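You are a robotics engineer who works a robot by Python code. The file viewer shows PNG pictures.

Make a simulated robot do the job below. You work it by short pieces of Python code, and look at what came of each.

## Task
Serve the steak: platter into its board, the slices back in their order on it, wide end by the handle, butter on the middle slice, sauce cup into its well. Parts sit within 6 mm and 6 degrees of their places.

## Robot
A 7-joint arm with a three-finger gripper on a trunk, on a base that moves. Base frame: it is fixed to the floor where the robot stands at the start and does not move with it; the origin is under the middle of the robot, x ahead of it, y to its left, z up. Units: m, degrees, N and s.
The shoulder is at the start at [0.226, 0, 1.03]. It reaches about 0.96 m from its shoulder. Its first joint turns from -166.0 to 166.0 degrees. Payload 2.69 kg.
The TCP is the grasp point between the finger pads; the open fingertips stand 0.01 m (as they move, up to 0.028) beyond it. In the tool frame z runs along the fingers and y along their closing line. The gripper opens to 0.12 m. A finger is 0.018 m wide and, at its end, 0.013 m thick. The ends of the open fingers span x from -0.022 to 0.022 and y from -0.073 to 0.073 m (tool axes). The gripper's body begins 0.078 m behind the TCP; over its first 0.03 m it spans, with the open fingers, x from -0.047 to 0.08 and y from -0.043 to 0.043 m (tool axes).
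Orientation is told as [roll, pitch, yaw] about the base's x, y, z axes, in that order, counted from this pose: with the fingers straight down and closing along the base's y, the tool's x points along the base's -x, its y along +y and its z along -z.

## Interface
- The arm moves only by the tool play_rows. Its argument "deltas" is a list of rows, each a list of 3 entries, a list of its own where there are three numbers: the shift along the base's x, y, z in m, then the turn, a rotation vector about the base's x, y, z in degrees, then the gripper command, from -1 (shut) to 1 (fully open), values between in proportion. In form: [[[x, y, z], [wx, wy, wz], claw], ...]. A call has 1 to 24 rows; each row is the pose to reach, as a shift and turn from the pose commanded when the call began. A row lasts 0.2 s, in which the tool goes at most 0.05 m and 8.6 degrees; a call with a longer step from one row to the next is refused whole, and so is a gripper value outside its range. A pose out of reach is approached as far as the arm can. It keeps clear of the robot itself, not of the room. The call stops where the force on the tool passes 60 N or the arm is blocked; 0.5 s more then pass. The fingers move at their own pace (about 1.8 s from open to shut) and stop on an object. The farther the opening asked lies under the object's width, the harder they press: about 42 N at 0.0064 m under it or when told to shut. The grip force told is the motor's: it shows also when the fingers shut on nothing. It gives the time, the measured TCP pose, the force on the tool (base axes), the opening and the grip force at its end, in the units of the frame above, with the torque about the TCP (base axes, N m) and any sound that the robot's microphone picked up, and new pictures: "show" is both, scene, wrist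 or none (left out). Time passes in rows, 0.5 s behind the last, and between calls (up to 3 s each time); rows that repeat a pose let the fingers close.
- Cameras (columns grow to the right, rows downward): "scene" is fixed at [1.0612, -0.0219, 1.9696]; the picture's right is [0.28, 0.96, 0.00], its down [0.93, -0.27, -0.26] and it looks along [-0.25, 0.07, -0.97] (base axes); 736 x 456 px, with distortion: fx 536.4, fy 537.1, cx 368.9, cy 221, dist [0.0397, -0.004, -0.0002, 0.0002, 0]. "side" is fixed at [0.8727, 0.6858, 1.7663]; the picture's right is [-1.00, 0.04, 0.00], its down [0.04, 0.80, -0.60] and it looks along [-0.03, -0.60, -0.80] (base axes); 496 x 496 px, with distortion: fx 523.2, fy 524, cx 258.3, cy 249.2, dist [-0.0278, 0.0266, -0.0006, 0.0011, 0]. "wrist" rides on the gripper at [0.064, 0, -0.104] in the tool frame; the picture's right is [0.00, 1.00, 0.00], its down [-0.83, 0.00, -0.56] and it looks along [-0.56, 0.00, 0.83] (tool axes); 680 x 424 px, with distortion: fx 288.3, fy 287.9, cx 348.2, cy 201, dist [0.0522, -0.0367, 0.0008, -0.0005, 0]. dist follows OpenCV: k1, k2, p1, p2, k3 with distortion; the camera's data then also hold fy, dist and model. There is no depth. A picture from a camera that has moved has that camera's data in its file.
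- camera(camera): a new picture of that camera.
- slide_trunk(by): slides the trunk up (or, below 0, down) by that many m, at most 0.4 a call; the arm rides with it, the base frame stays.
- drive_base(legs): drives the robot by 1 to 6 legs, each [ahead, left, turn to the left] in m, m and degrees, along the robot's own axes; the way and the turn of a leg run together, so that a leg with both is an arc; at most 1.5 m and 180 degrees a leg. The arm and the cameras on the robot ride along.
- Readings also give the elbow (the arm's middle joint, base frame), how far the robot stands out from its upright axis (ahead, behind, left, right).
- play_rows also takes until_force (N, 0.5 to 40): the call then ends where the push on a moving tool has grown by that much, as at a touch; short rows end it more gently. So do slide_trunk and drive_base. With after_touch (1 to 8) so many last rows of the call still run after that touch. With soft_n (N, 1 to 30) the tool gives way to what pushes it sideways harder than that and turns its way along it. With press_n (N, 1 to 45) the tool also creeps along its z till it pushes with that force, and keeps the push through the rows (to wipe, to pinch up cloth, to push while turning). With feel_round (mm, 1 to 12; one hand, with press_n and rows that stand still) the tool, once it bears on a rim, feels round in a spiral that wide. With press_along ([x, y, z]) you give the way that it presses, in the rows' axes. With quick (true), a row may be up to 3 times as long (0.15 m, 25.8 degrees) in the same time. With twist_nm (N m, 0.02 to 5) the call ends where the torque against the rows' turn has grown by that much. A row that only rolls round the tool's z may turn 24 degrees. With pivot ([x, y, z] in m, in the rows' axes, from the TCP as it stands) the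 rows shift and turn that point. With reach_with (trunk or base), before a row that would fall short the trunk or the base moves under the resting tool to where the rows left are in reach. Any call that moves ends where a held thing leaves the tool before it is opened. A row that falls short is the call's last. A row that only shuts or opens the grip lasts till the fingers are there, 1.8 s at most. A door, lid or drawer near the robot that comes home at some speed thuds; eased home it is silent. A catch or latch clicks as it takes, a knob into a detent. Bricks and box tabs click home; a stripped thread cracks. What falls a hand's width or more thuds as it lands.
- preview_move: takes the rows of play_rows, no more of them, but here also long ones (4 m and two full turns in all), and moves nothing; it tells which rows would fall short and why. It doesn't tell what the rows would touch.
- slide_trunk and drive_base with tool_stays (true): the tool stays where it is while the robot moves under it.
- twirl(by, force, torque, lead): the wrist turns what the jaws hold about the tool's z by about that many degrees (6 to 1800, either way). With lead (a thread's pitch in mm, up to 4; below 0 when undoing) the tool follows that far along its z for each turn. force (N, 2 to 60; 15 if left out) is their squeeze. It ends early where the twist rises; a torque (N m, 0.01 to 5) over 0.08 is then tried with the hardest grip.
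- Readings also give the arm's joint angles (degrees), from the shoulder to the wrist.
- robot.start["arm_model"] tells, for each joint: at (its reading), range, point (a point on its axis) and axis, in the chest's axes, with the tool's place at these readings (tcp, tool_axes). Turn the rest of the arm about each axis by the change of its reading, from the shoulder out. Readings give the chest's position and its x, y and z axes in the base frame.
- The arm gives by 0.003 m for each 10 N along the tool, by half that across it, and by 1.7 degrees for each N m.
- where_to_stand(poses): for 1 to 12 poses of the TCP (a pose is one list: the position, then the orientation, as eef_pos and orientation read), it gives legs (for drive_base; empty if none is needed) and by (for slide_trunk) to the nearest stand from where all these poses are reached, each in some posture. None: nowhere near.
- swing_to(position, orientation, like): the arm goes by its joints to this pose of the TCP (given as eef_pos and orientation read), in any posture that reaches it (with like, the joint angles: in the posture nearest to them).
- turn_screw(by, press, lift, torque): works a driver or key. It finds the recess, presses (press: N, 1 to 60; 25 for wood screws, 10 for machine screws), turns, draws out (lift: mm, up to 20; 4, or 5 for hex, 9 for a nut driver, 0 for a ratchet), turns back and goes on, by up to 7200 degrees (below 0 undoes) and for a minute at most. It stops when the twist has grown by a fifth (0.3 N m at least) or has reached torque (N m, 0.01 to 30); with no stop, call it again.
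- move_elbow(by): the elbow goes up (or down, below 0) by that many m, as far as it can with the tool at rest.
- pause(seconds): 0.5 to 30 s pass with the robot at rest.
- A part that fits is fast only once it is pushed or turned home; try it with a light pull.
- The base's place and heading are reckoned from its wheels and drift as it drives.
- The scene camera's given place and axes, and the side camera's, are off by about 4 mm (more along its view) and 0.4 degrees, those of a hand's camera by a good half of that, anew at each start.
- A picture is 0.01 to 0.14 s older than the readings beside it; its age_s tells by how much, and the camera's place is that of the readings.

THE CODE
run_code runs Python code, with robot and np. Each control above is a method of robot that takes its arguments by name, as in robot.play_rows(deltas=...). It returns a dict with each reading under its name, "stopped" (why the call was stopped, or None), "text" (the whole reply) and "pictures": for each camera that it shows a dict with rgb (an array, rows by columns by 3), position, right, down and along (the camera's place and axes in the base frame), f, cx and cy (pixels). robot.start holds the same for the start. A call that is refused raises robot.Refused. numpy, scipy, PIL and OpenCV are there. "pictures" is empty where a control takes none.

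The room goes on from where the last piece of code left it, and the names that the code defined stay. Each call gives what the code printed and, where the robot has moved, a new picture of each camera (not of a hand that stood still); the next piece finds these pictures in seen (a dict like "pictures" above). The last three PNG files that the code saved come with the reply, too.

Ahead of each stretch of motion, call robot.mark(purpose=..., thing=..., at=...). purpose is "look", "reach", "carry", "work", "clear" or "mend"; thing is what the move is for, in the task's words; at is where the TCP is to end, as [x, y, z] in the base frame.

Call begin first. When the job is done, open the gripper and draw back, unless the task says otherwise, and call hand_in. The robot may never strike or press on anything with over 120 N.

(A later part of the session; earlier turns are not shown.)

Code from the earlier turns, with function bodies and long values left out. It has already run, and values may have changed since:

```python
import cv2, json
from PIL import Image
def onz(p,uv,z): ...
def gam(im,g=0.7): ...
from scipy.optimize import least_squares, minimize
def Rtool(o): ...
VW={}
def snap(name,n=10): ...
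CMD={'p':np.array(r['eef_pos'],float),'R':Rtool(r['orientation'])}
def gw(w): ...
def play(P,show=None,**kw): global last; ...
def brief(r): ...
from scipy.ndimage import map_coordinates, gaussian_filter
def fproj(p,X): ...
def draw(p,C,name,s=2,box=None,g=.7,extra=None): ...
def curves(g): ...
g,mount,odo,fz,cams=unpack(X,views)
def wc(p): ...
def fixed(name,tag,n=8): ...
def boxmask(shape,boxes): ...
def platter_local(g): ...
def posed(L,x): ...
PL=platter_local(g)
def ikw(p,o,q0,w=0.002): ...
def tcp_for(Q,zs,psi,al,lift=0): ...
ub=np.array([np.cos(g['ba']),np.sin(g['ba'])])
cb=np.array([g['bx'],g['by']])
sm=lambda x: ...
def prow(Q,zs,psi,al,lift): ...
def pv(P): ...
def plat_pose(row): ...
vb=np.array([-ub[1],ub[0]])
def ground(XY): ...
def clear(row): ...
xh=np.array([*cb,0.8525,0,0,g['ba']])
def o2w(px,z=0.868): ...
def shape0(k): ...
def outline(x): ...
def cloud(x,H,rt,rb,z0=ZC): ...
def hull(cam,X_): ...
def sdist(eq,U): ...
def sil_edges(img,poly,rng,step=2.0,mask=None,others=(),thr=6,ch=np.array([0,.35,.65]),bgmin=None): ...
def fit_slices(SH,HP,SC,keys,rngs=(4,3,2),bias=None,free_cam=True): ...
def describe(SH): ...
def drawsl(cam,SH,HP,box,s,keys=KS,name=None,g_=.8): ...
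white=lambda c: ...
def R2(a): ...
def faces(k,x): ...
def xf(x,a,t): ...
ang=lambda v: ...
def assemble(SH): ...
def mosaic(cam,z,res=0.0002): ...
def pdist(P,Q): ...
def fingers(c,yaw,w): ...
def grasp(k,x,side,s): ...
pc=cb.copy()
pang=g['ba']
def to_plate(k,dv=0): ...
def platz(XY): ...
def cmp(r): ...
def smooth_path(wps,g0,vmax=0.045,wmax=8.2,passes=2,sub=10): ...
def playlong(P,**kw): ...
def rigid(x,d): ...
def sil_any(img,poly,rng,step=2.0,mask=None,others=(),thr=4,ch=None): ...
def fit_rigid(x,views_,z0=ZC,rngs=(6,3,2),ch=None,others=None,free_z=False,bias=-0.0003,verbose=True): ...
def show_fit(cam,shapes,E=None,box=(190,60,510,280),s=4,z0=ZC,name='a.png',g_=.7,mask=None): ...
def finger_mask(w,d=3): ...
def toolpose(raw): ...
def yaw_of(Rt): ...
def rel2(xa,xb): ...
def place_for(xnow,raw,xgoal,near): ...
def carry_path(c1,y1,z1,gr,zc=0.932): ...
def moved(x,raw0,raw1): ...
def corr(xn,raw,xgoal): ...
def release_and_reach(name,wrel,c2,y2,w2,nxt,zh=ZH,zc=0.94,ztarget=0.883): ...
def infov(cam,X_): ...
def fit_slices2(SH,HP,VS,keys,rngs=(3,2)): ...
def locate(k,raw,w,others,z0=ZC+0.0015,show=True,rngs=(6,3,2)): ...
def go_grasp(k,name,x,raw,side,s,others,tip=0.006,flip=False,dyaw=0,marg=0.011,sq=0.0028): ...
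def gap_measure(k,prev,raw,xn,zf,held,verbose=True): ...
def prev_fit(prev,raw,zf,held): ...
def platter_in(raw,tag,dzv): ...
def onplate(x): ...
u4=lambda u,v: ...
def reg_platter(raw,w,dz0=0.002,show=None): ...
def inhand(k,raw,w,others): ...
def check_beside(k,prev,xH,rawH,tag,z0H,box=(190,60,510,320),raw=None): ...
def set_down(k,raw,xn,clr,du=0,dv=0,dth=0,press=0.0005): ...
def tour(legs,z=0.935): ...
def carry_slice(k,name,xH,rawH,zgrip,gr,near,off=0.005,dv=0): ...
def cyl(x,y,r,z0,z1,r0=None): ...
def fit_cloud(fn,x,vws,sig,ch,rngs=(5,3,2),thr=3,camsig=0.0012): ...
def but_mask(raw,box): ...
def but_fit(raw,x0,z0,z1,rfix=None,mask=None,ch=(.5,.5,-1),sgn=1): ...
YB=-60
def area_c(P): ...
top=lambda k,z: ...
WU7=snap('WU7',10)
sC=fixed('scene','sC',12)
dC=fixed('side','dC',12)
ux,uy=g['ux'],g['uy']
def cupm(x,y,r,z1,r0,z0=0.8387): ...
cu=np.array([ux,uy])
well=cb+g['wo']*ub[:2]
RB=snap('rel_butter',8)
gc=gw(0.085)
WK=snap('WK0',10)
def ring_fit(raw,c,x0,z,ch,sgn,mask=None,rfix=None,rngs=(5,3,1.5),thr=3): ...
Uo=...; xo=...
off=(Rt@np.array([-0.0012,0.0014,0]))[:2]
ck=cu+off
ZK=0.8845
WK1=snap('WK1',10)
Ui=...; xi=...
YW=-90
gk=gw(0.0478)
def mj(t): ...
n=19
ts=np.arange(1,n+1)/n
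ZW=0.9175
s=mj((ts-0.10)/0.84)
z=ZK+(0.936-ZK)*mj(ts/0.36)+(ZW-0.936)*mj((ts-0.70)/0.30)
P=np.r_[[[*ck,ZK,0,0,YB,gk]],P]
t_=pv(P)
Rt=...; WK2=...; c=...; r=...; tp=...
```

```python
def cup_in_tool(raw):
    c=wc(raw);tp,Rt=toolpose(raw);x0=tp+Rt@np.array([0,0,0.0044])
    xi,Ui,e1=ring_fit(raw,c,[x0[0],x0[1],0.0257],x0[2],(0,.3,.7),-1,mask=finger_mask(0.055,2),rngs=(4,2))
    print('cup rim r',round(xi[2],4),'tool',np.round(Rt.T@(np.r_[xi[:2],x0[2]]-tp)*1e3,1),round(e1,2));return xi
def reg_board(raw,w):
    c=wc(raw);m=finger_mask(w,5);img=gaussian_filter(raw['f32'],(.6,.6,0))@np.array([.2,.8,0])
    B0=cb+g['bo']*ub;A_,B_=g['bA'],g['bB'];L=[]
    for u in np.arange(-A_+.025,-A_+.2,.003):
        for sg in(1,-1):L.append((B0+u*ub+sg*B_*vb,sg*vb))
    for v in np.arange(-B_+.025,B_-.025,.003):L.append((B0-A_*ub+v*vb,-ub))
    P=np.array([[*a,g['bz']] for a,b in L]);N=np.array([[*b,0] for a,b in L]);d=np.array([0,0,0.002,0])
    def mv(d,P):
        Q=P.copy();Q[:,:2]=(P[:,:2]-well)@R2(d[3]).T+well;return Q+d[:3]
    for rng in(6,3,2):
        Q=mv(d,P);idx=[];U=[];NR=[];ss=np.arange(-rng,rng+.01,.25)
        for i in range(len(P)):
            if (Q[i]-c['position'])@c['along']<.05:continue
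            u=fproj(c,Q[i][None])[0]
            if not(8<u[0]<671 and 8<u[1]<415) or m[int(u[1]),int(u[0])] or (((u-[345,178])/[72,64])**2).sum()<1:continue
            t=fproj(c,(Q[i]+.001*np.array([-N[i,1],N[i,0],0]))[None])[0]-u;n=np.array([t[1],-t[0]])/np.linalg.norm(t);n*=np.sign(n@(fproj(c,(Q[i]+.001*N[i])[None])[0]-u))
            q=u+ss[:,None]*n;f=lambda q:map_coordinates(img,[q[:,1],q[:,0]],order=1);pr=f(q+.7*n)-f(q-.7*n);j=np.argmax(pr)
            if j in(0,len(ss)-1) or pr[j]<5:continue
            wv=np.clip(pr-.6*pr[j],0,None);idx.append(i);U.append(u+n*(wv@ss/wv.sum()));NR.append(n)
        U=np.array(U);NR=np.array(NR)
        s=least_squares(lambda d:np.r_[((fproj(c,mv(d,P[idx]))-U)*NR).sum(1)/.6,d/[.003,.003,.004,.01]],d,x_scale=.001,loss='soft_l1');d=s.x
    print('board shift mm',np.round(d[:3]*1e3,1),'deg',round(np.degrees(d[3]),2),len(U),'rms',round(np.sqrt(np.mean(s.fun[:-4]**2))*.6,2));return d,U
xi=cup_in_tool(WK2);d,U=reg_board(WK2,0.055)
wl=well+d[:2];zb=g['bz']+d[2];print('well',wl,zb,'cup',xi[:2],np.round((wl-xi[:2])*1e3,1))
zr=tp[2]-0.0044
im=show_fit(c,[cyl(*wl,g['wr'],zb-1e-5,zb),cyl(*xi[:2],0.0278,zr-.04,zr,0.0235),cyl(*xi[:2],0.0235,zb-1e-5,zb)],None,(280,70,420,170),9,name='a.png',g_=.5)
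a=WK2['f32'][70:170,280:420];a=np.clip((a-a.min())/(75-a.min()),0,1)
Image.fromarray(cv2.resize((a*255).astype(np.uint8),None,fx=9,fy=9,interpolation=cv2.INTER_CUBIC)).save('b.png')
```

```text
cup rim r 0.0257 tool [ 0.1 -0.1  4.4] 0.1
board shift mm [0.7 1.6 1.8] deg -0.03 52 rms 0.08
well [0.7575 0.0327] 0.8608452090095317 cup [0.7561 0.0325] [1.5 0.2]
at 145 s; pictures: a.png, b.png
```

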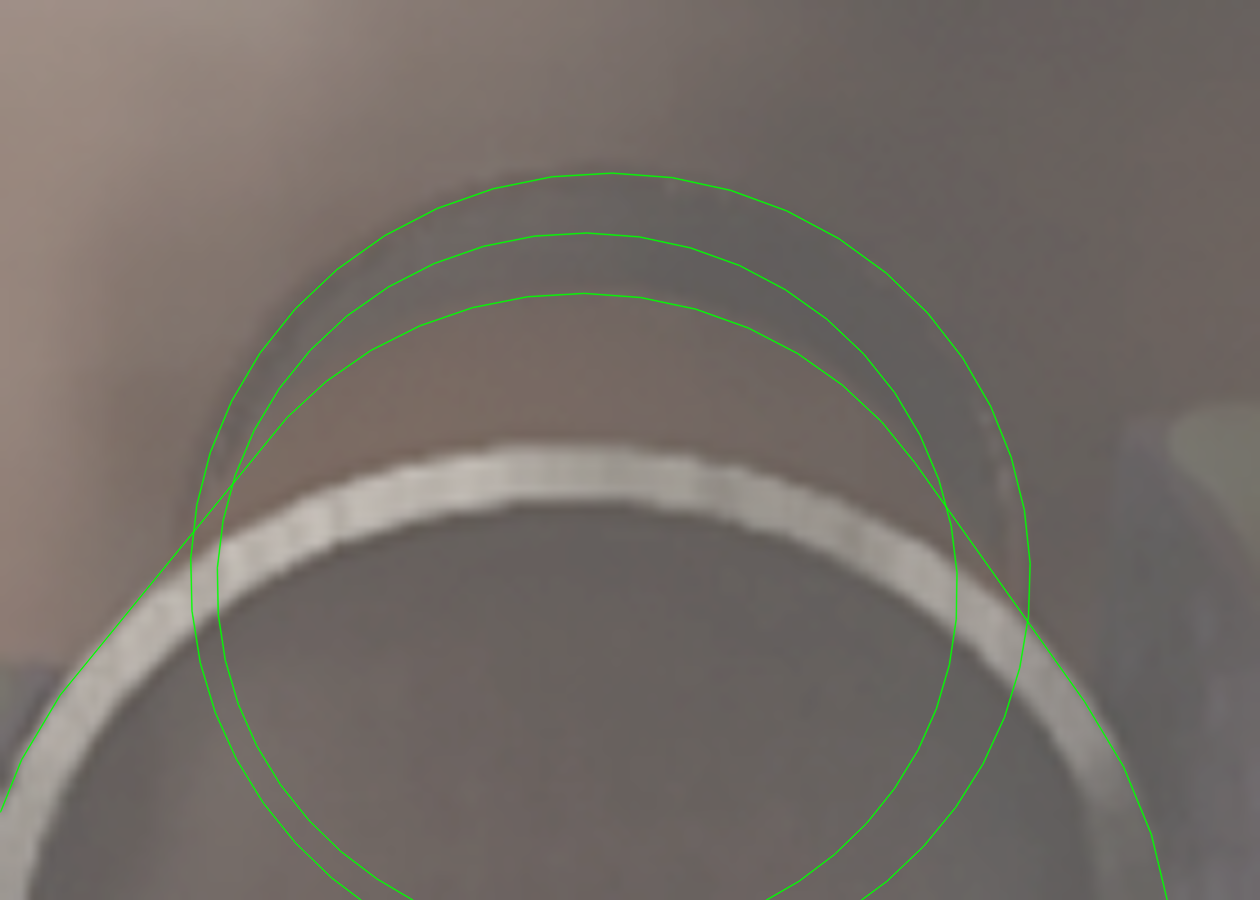

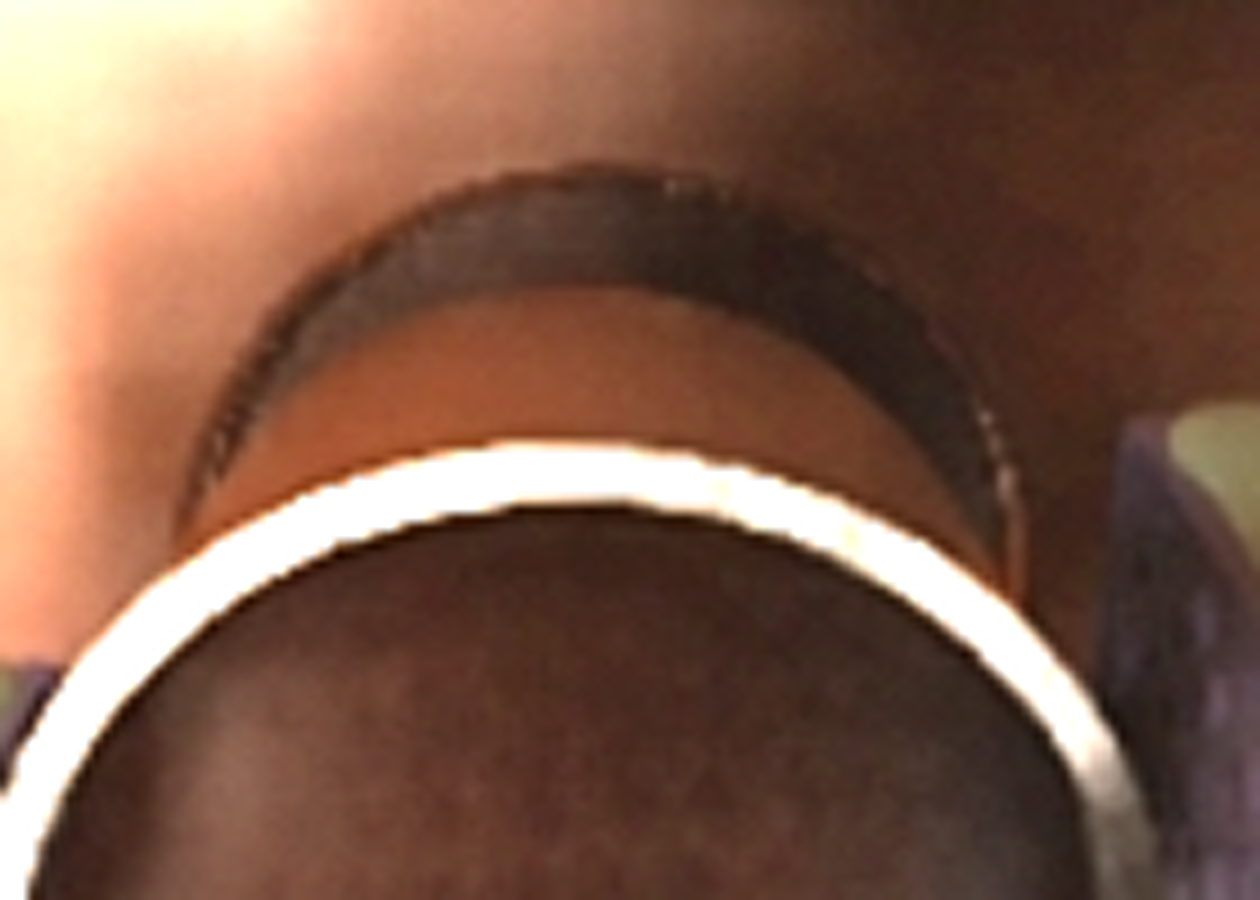

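```python
w2=well+np.array([0.0008,0.0005])
robot.mark(purpose='carry',thing='sauce cup',at=[float(w2[0]),float(w2[1]),0.899])
zs=[0.9135,0.909,0.9055,0.903,0.9015]+list(np.arange(0.9005,0.892,-0.001))
r=play(np.array([[*w2,z,0,0,YW,gk] for z in zs]),until_force=2.5);brief(r)
WK3=snap('WK3',10);c=wc(WK3);tp,Rt=toolpose(WK3);print(tp)
xi=cup_in_tool(WK3);d,U=reg_board(WK3,0.055)
wl=well+d[:2];zb=g['bz']+d[2];zr=tp[2]-0.0044;print('well',wl,zb,'cup',xi[:2],np.round((wl-xi[:2])*1e3,1),'cup bottom under board top mm',round((zb-(zr-.04))*1e3,1))
a=WK3['f32'][70:170,280:420];a=np.clip((a-a.min())/(75-a.min()),0,1)
Image.fromarray(cv2.resize((a*255).astype(np.uint8),None,fx=9,fy=9,interpolation=cv2.INTER_CUBIC)).save('b.png')
```

```text
STOPPED stopped in row 9: the force on the tool changed by as much as was asked; the commanded pose now lies on the row's line, as far along as the tool got
t 147.5 pos [0.7568, 0.0324, 0.9002] ori [0.0, 0.1, -90.1] F [-0.4, 0.6, 0.0] T [0.02, -0.02, 0.04] w 0.0537 gf 24.6 q [-58.3, 104.6, 74.7, 140.2, -111.0, -88.4, -11.3] elbow [0.7989, 0.3888, 1.1334] trunk [-0.611, 0.002] stop stopped in row 9: the force on the tool changed by as much as was asked; the commanded pose now lies on the row's line, as far along as the tool got
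["joints allow a turn about the tool's z of: [190.0, -170.0]", "stopped in row 9: the force on the tool changed by as much as was asked; the commanded pose now lies on the row's line, as far along as the tool got"]
[0.757  0.0318 0.9007]
cup rim r 0.0257 tool [ 0.1 -0.1  4.4] 0.11
board shift mm [0.3 1.4 2.2] deg -0.06 54 rms 0.14
well [0.7571 0.0325] 0.8612952437064796 cup [0.7569 0.0319] [0.3 0.6] cup bottom under board top mm 5.0
at 147 s; pictures: scene, wrist, side, b.png
```

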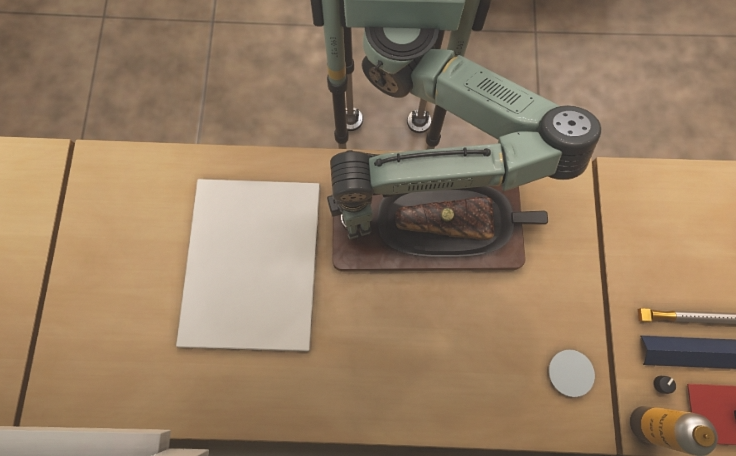

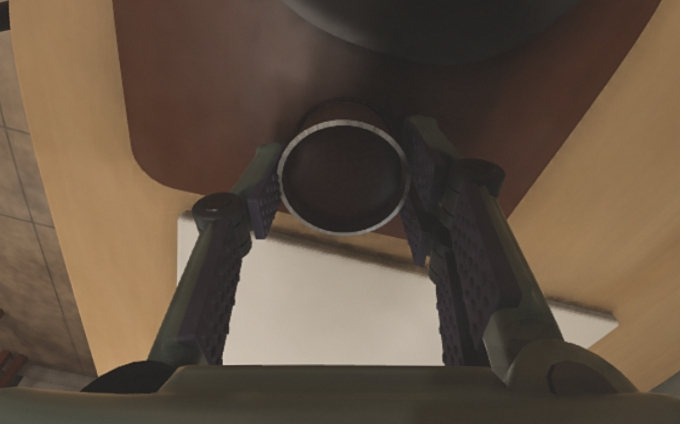

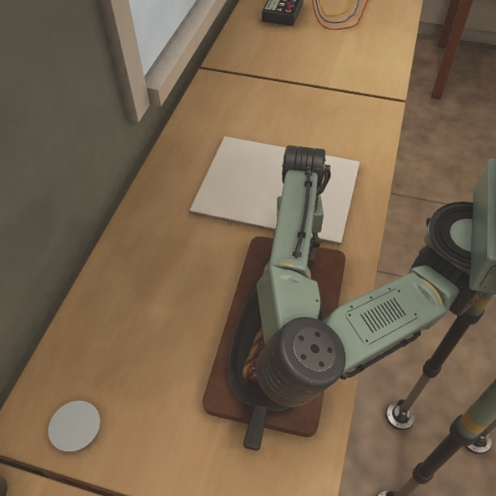

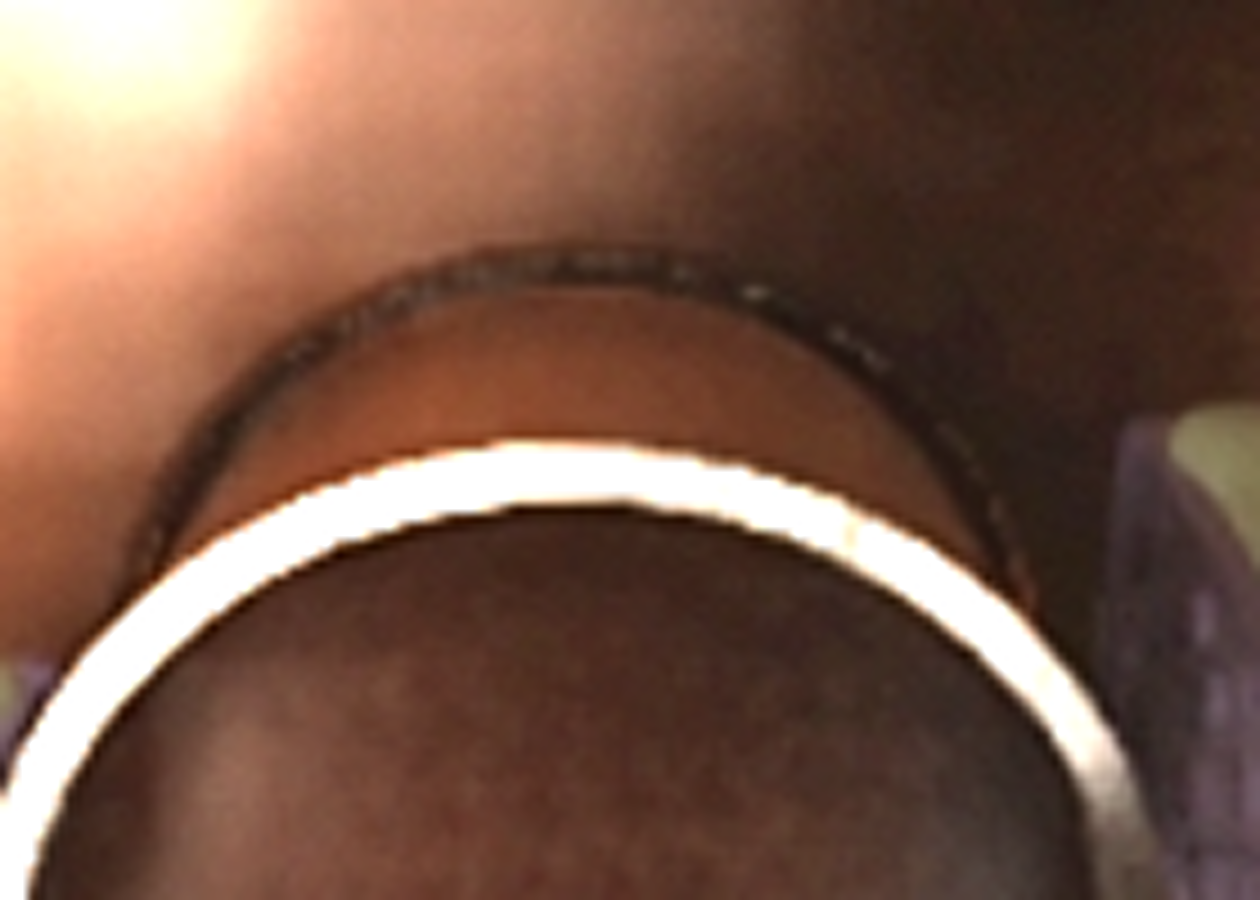

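```python
CMD['R']=Rtool([0,0,YW]);CMD['yaw']=YW;CMD['p']=np.array([*w2,0.8995]);p0=CMD['p'].copy()
pe=np.array([0.725,0.02,1.03])
robot.mark(purpose='clear',thing='sauce cup',at=[float(v) for v in pe])
go=gw(0.078)
rows=[[*p0,0,0,YW,go],[*p0[:2],p0[2]+.008,0,0,YW,go],[*p0[:2],p0[2]+.028,0,0,YW,1],[*p0[:2],p0[2]+.058,0,0,YW,1]]
for f,z in((.25,0.989),(.62,1.013),(.9,1.026),(1,1.03)):rows.append([*(p0[:2]+(pe[:2]-p0[:2])*f),z,0,0,YW,1])
P=np.array(rows);t_=pv(P);print(t_);assert t_.startswith('every')
r=play(P);brief(r);cmp(r)
WF=snap('WF',10);sF=fixed('scene','sF',12);dF=fixed('side','dF',12)
draw(sF,{},'a.png',5,(315,155,565,290),g=.75);draw(dF,{},'b.png',5,(180,215,370,460),g=.75)
Image.fromarray(cv2.resize(gam(WF['rgb'],.7),None,fx=2,fy=2,interpolation=cv2.INTER_CUBIC)).save('c.png')
```

```text
every row is in reach
t 149.9 pos [0.7247, 0.0204, 1.0309] ori [0.0, 0.1, -90.1] F [0.1, -0.1, 0.0] T [-0.02, 0.01, 0.01] w 0.12 gf 0.0 q [-56.5, 113.5, 54.7, 131.7, -131.0, -97.6, -13.3] elbow [0.7804, 0.3702, 1.1945] trunk [-0.611, 0.002] stop None
["joints allow a turn about the tool's z of: [200.0, -160.0]"]
meas-cmd mm [-0.3  0.4  0.9] deg [ 0.1 -0.  -0.1]
at 150 s; pictures: scene, wrist, side, a.png, b.png, c.png
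```

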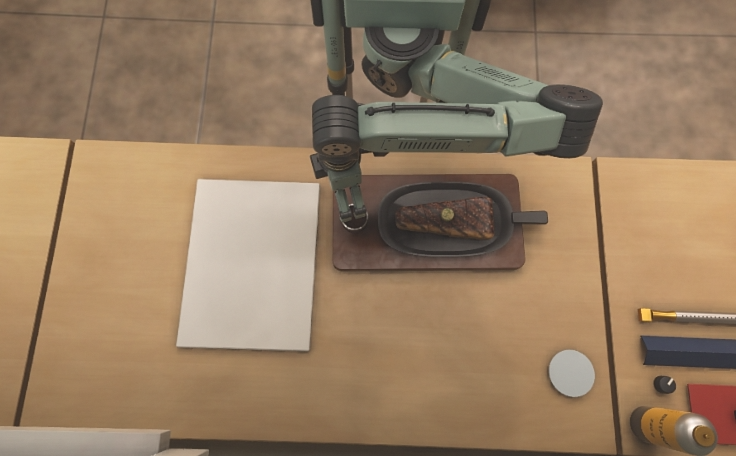

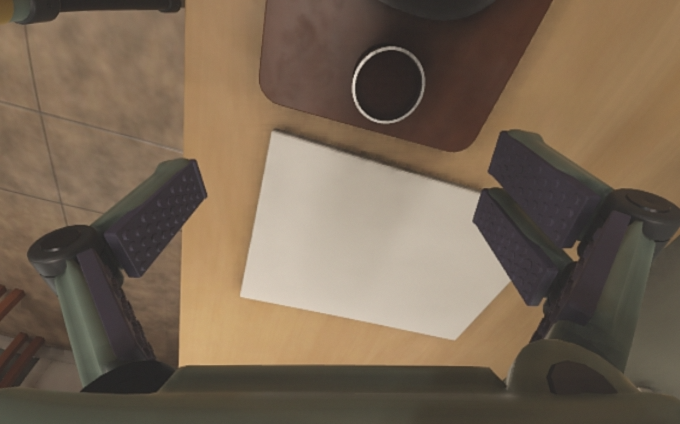

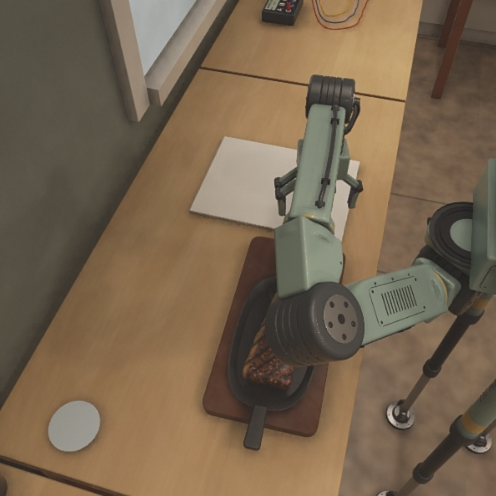

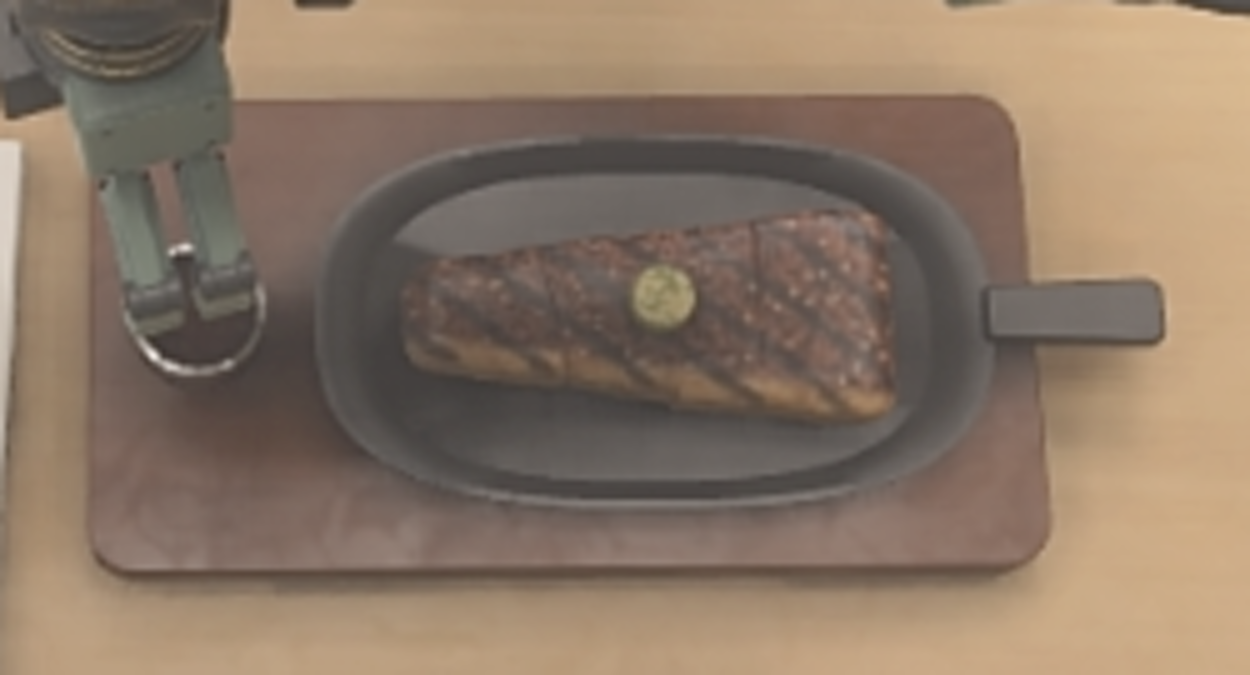

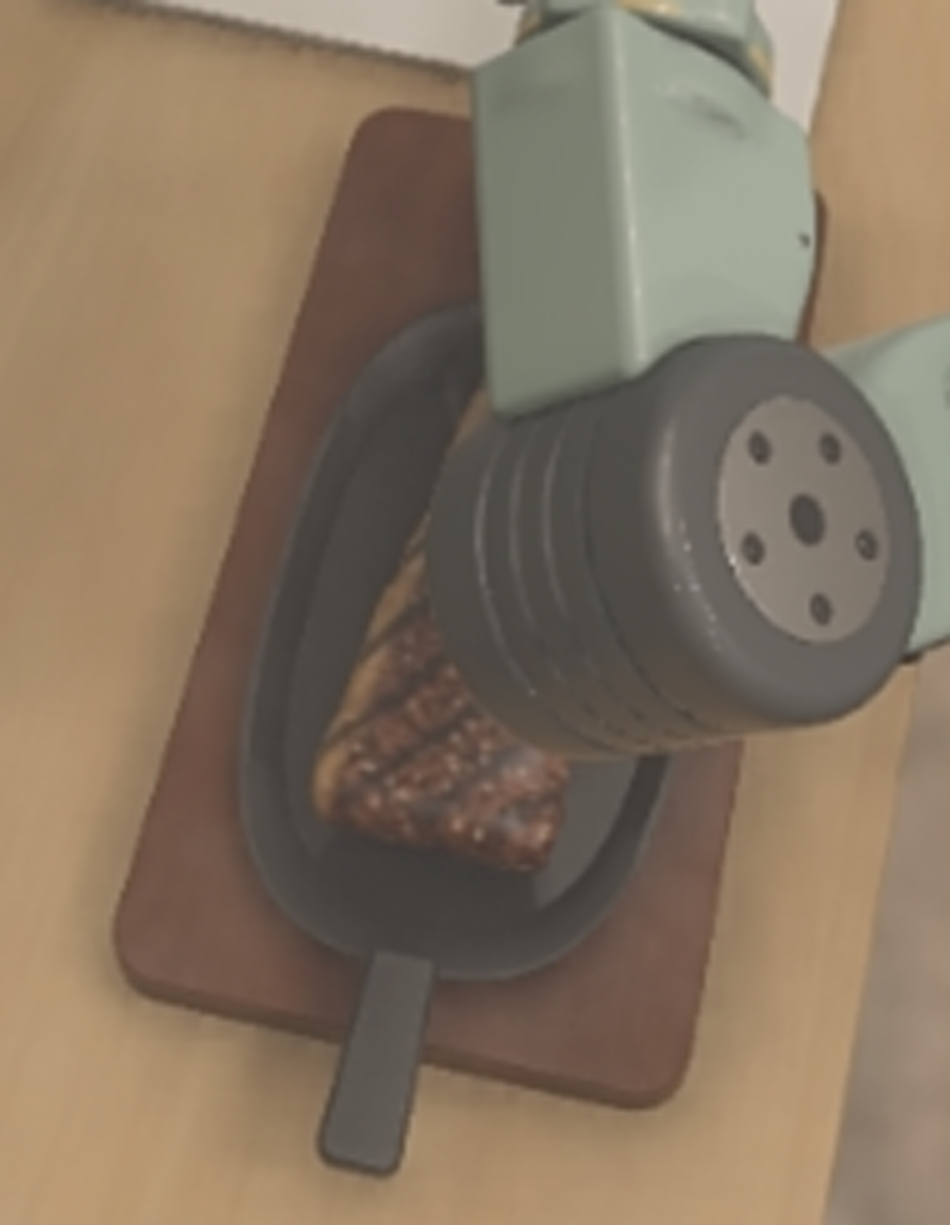

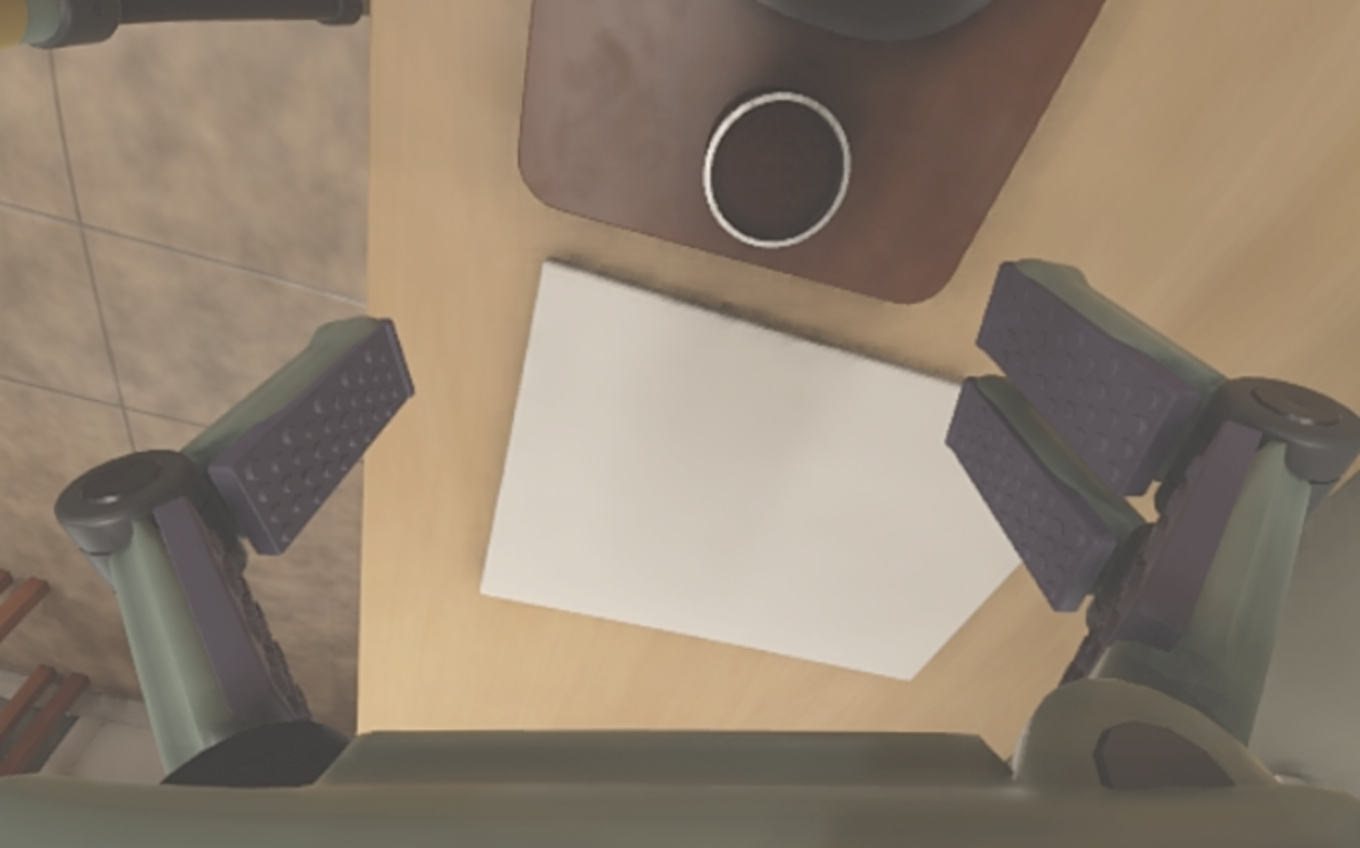

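```python
c=wc(WF)
_fm=finger_mask
d,U=reg_board(WF,0.11)
zb=g['bz']+d[2]
xi,Ui,e=ring_fit(WF,c,[*(well+d[:2]),0.0257],zb+0.035,(0,.3,.7),-1,rngs=(4,2))
print('cup-well mm',np.round((xi[:2]-well-d[:2])*1e3,1),'r',round(xi[2],4),e)
show_fit(sF,[to_plate(k) for k in 'ABCDEFG']+[cyl(*pc,.0127,.8885,.8985)],None,(370,175,560,265),7,z0=0.8565,name='a.png',g_=.7)
s0=robot.start['pictures']['scene']['rgb'];d0=robot.start['pictures']['side']['rgb']
Image.fromarray(np.vstack([np.hstack([s0,sF['rgb']]),np.hstack([d0,dF['rgb'],np.zeros((496,480,3),np.uint8)])])).save('b.png')
```

```text
board shift mm [-0.3  1.1  0.6] deg 0.17 74 rms 0.16
cup-well mm [-0.2 -0.8] r 0.0257 0.07786393380723663
at 150 s; pictures: a.png, b.png
```

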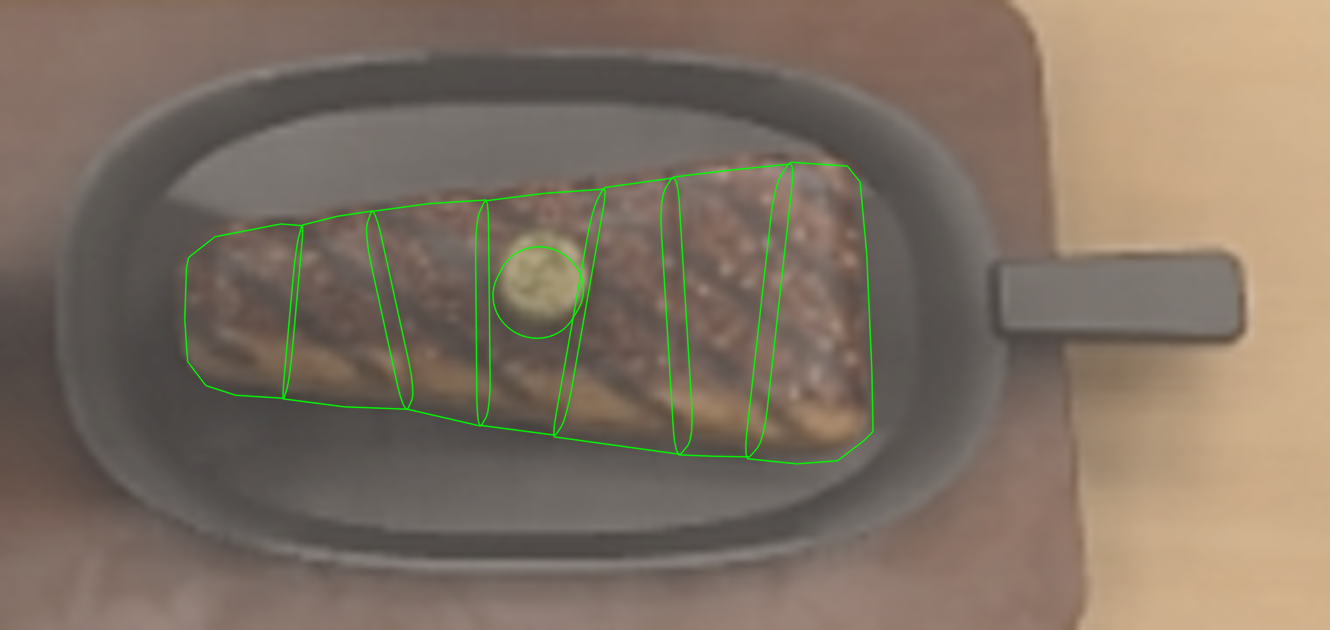

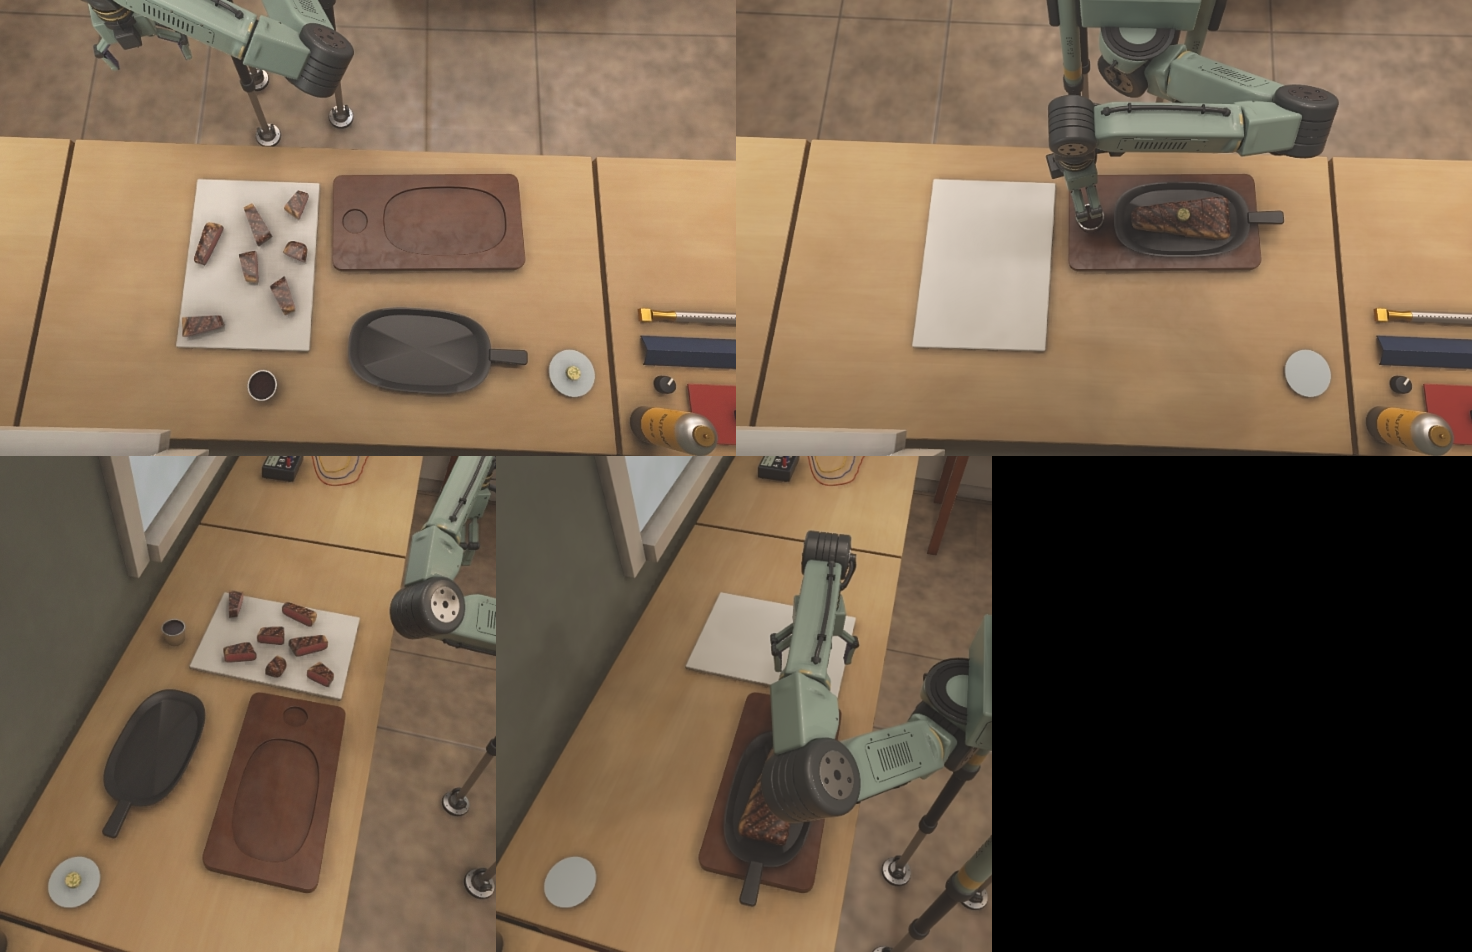

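```python
Prim,Nrim=posed({'rim':PL['rim']},xh)['rim'];print(Prim[:,2].mean(),Prim[:,:2].mean(0))
im=show_fit(sF,[cyl(*pc,.0127,.8984,.8985),Prim],None,(370,175,560,265),7,name='a.png',g_=.7)
# unaveraged side view from when the hand stood at the cup shows the whole dish
print([k for k in VW][-12:])
for nm,raw in(('RB',RB),('WU7',WU7)):
    cR,dR=reg_platter(raw,0.04 if nm=='RB' else 0.025)
cR,dR=reg_platter(RB,0.04)
im=show_fit(cR,[to_plate(k) for k in 'ABCDEFG']+[cyl(*pc,.0127,.8885,.8985)],None,(120,0,620,310),3,z0=0.8565,name=None,g_=.7)
for u in fproj(cR,Prim[((Prim-cR['position'])@cR['along'])>.05]):cv2.circle(im,tuple(np.round((u-[120,0]+.5)*3-.5).astype(int)),2,(255,0,0),-1)
Image.fromarray(im).save('b.png')
x,U,e=ring_fit(sF,sF,[*pc,0.0127],0.8985,(0,1,-.3),1,rngs=(3,2,1.5));print('butter by scene',np.round((x[:2]-pc)@R2(pang)*1e3,1),x[2],e)
```

```text
0.8677150110342639 [0.8046 0.2038]
['WU6', 'WU7', 'sC', 'dC', 'rel_butter', 'WK0', 'WK1', 'WK2', 'WK3', 'WF', 'sF', 'dF']
view shift on platter mm [-0.  -0.3 -3.3] deg 0.2 n 63 rms 0.59
view shift on platter mm [ 1.6  0.4 -4.6] deg 0.21 n 63 rms 0.63
view shift on platter mm [-0.  -0.3 -3.3] deg 0.2 n 63 rms 0.59
butter by scene [1.3 4.2] 0.01271049111135272 0.33667820034941887
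at 150 s; pictures: a.png, b.png
```

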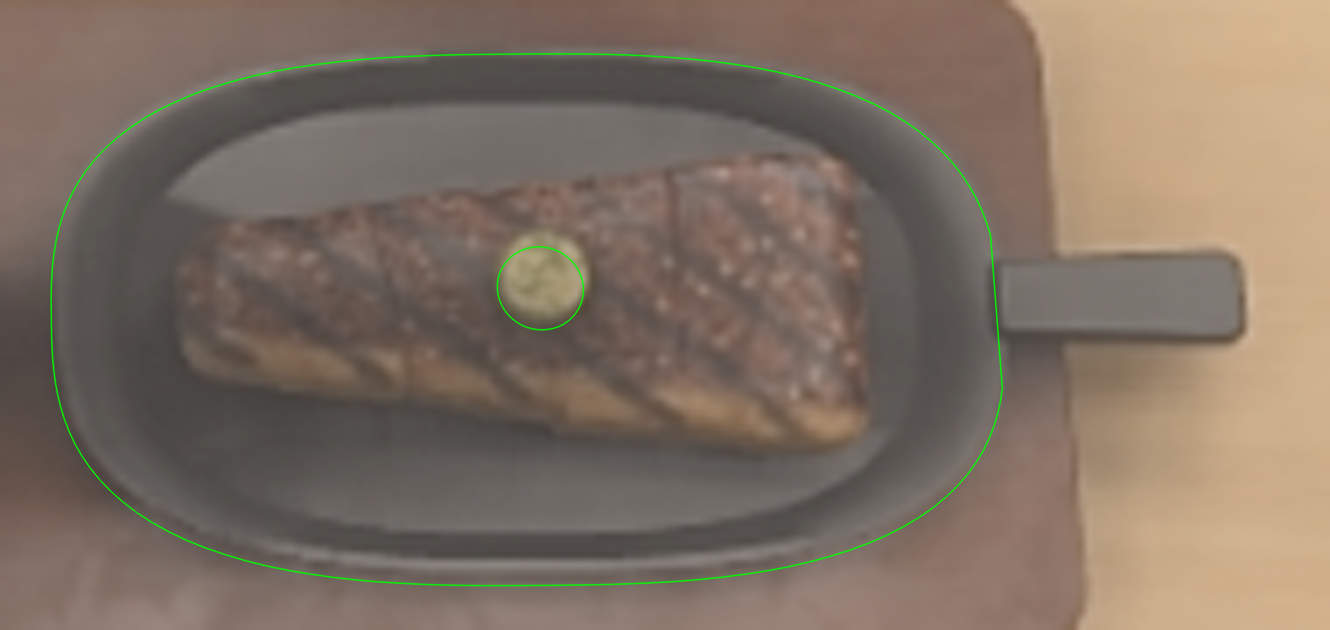

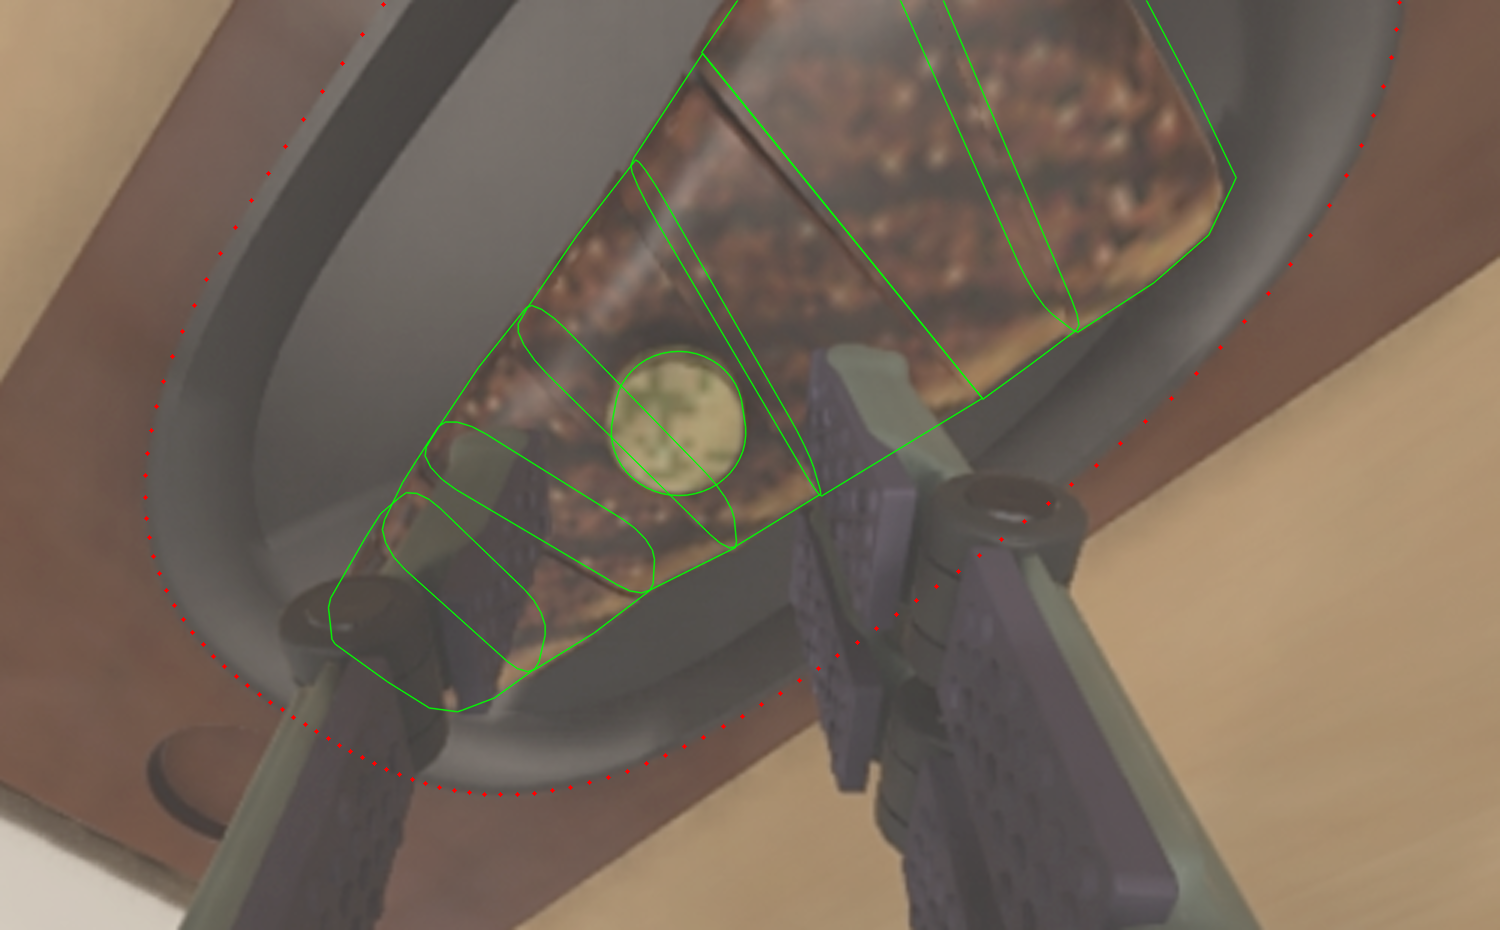

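```python
C=curves(g)
B0=cb+g['bo']*ub
def prof(cam,p,n,z,rng=.012):
    s=np.arange(-rng,rng,.0004);X=np.c_[p+s[:,None]*n,np.full(len(s),z)];u=fproj(cam,X)
    return s,np.array([map_coordinates(cam['f32'][...,k],[u[:,1],u[:,0]],order=3) for k in range(3)]).T
# platter rim and board edges in the close wrist picture, one camera pose for both
cR,dR=reg_platter(RB,0.04)
img=gaussian_filter(RB['f32'],(.6,.6,0));cR2={**cR,'f32':img};m=finger_mask(0.04,6)
for sg in(1,-1):
  for zb in(g['bz'],g['bz']-.002):
    o=[]
    for u in np.arange(-.20,.12,.01):
        p=cb+u*ub+sg*g['bB']*vb;X=np.array([[*p,zb]])
        if (X[0]-cR['position'])@cR['along']<.05:continue
        q=fproj(cR,X)[0]
        if not(15<q[0]<665 and 15<q[1]<405) or m[int(q[1]),int(q[0])]:continue
        s,v=prof(cR2,p,sg*vb,zb,.007);dv_=np.gradient(v[:,1]);o.append(s[np.argmax(dv_)]*1e3)
    print(sg,round(zb,4),np.round(o,1))
im=show_fit(sF,[Prim,C['board'][0]],None,(320,160,560,280),6,name='a.png',g_=.7)
```

```text
view shift on platter mm [-0.  -0.3 -3.3] deg 0.2 n 63 rms 0.59
1 0.8591 [-2.6 -2.6 -2.2 -2.2 -2.2 -2.2 -2.2 -1.8 -1.8 -1.8 -1.8 -1.8 -1.4 -1.4 -1.4 -1.4 -1.4 -1.4]
1 0.8571 [-1.8 -1.8 -1.8 -1.8 -1.4 -1.4 -1.4 -1.4 -1.4 -1.4 -1.  -1.  -1.  -1.  -1.  -0.6 -0.6 -0.6]
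-1 0.8591 [-1.  -1.  -1.4 -1.  -1.4 -1.  -1.  -1.  -1.4 -1.4 -1.4 -1.4 -1.4 -1.4 -1.4 -1.4 -1.8 -1.8 -1.8 -1.8 -1.8]
-1 0.8571 [ 0.6  0.6  0.2  0.6  0.2  0.2  0.2  0.6  0.2  0.2  0.2  0.2  0.2  0.2  0.2 -0.2 -0.2 -0.2 -0.2 -0.6 -0.2]
at 150 s; pictures: a.png
```

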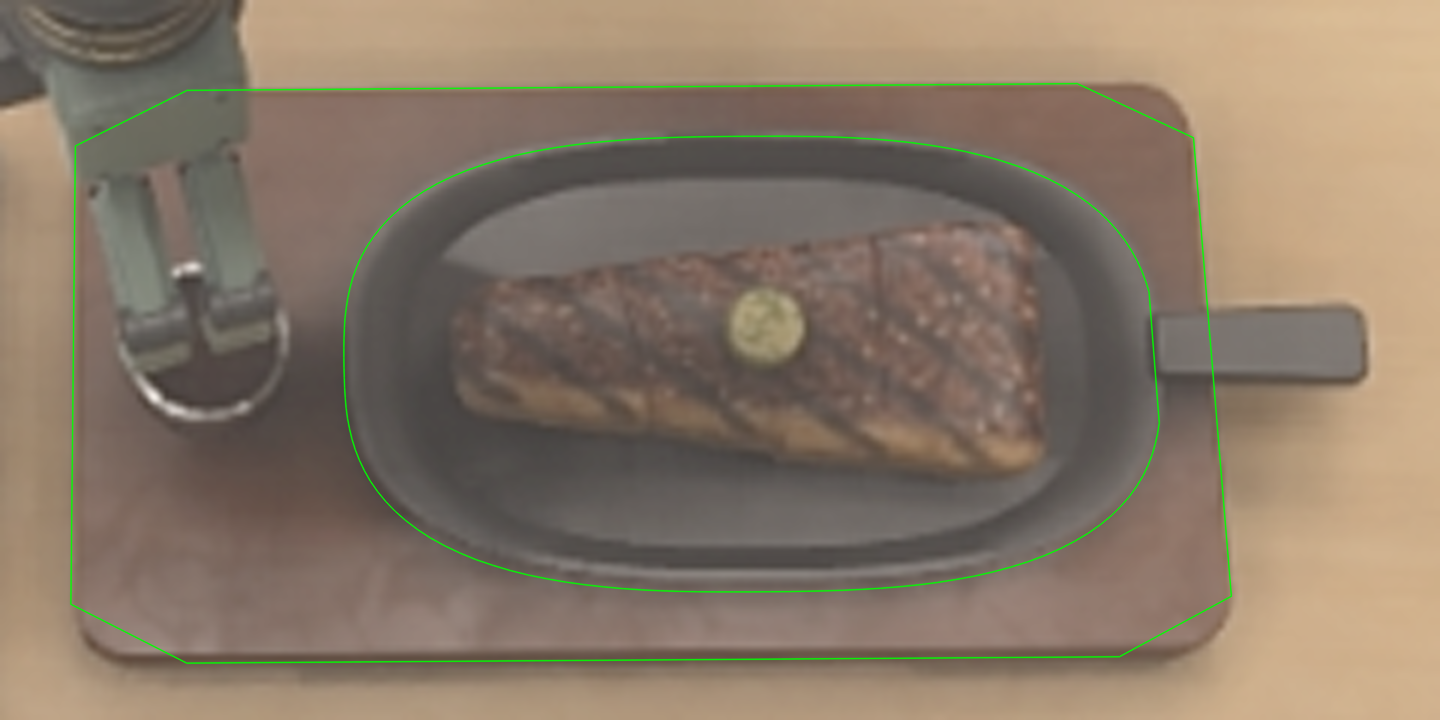

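Request:
hand_in()

```text
Handed in.
```

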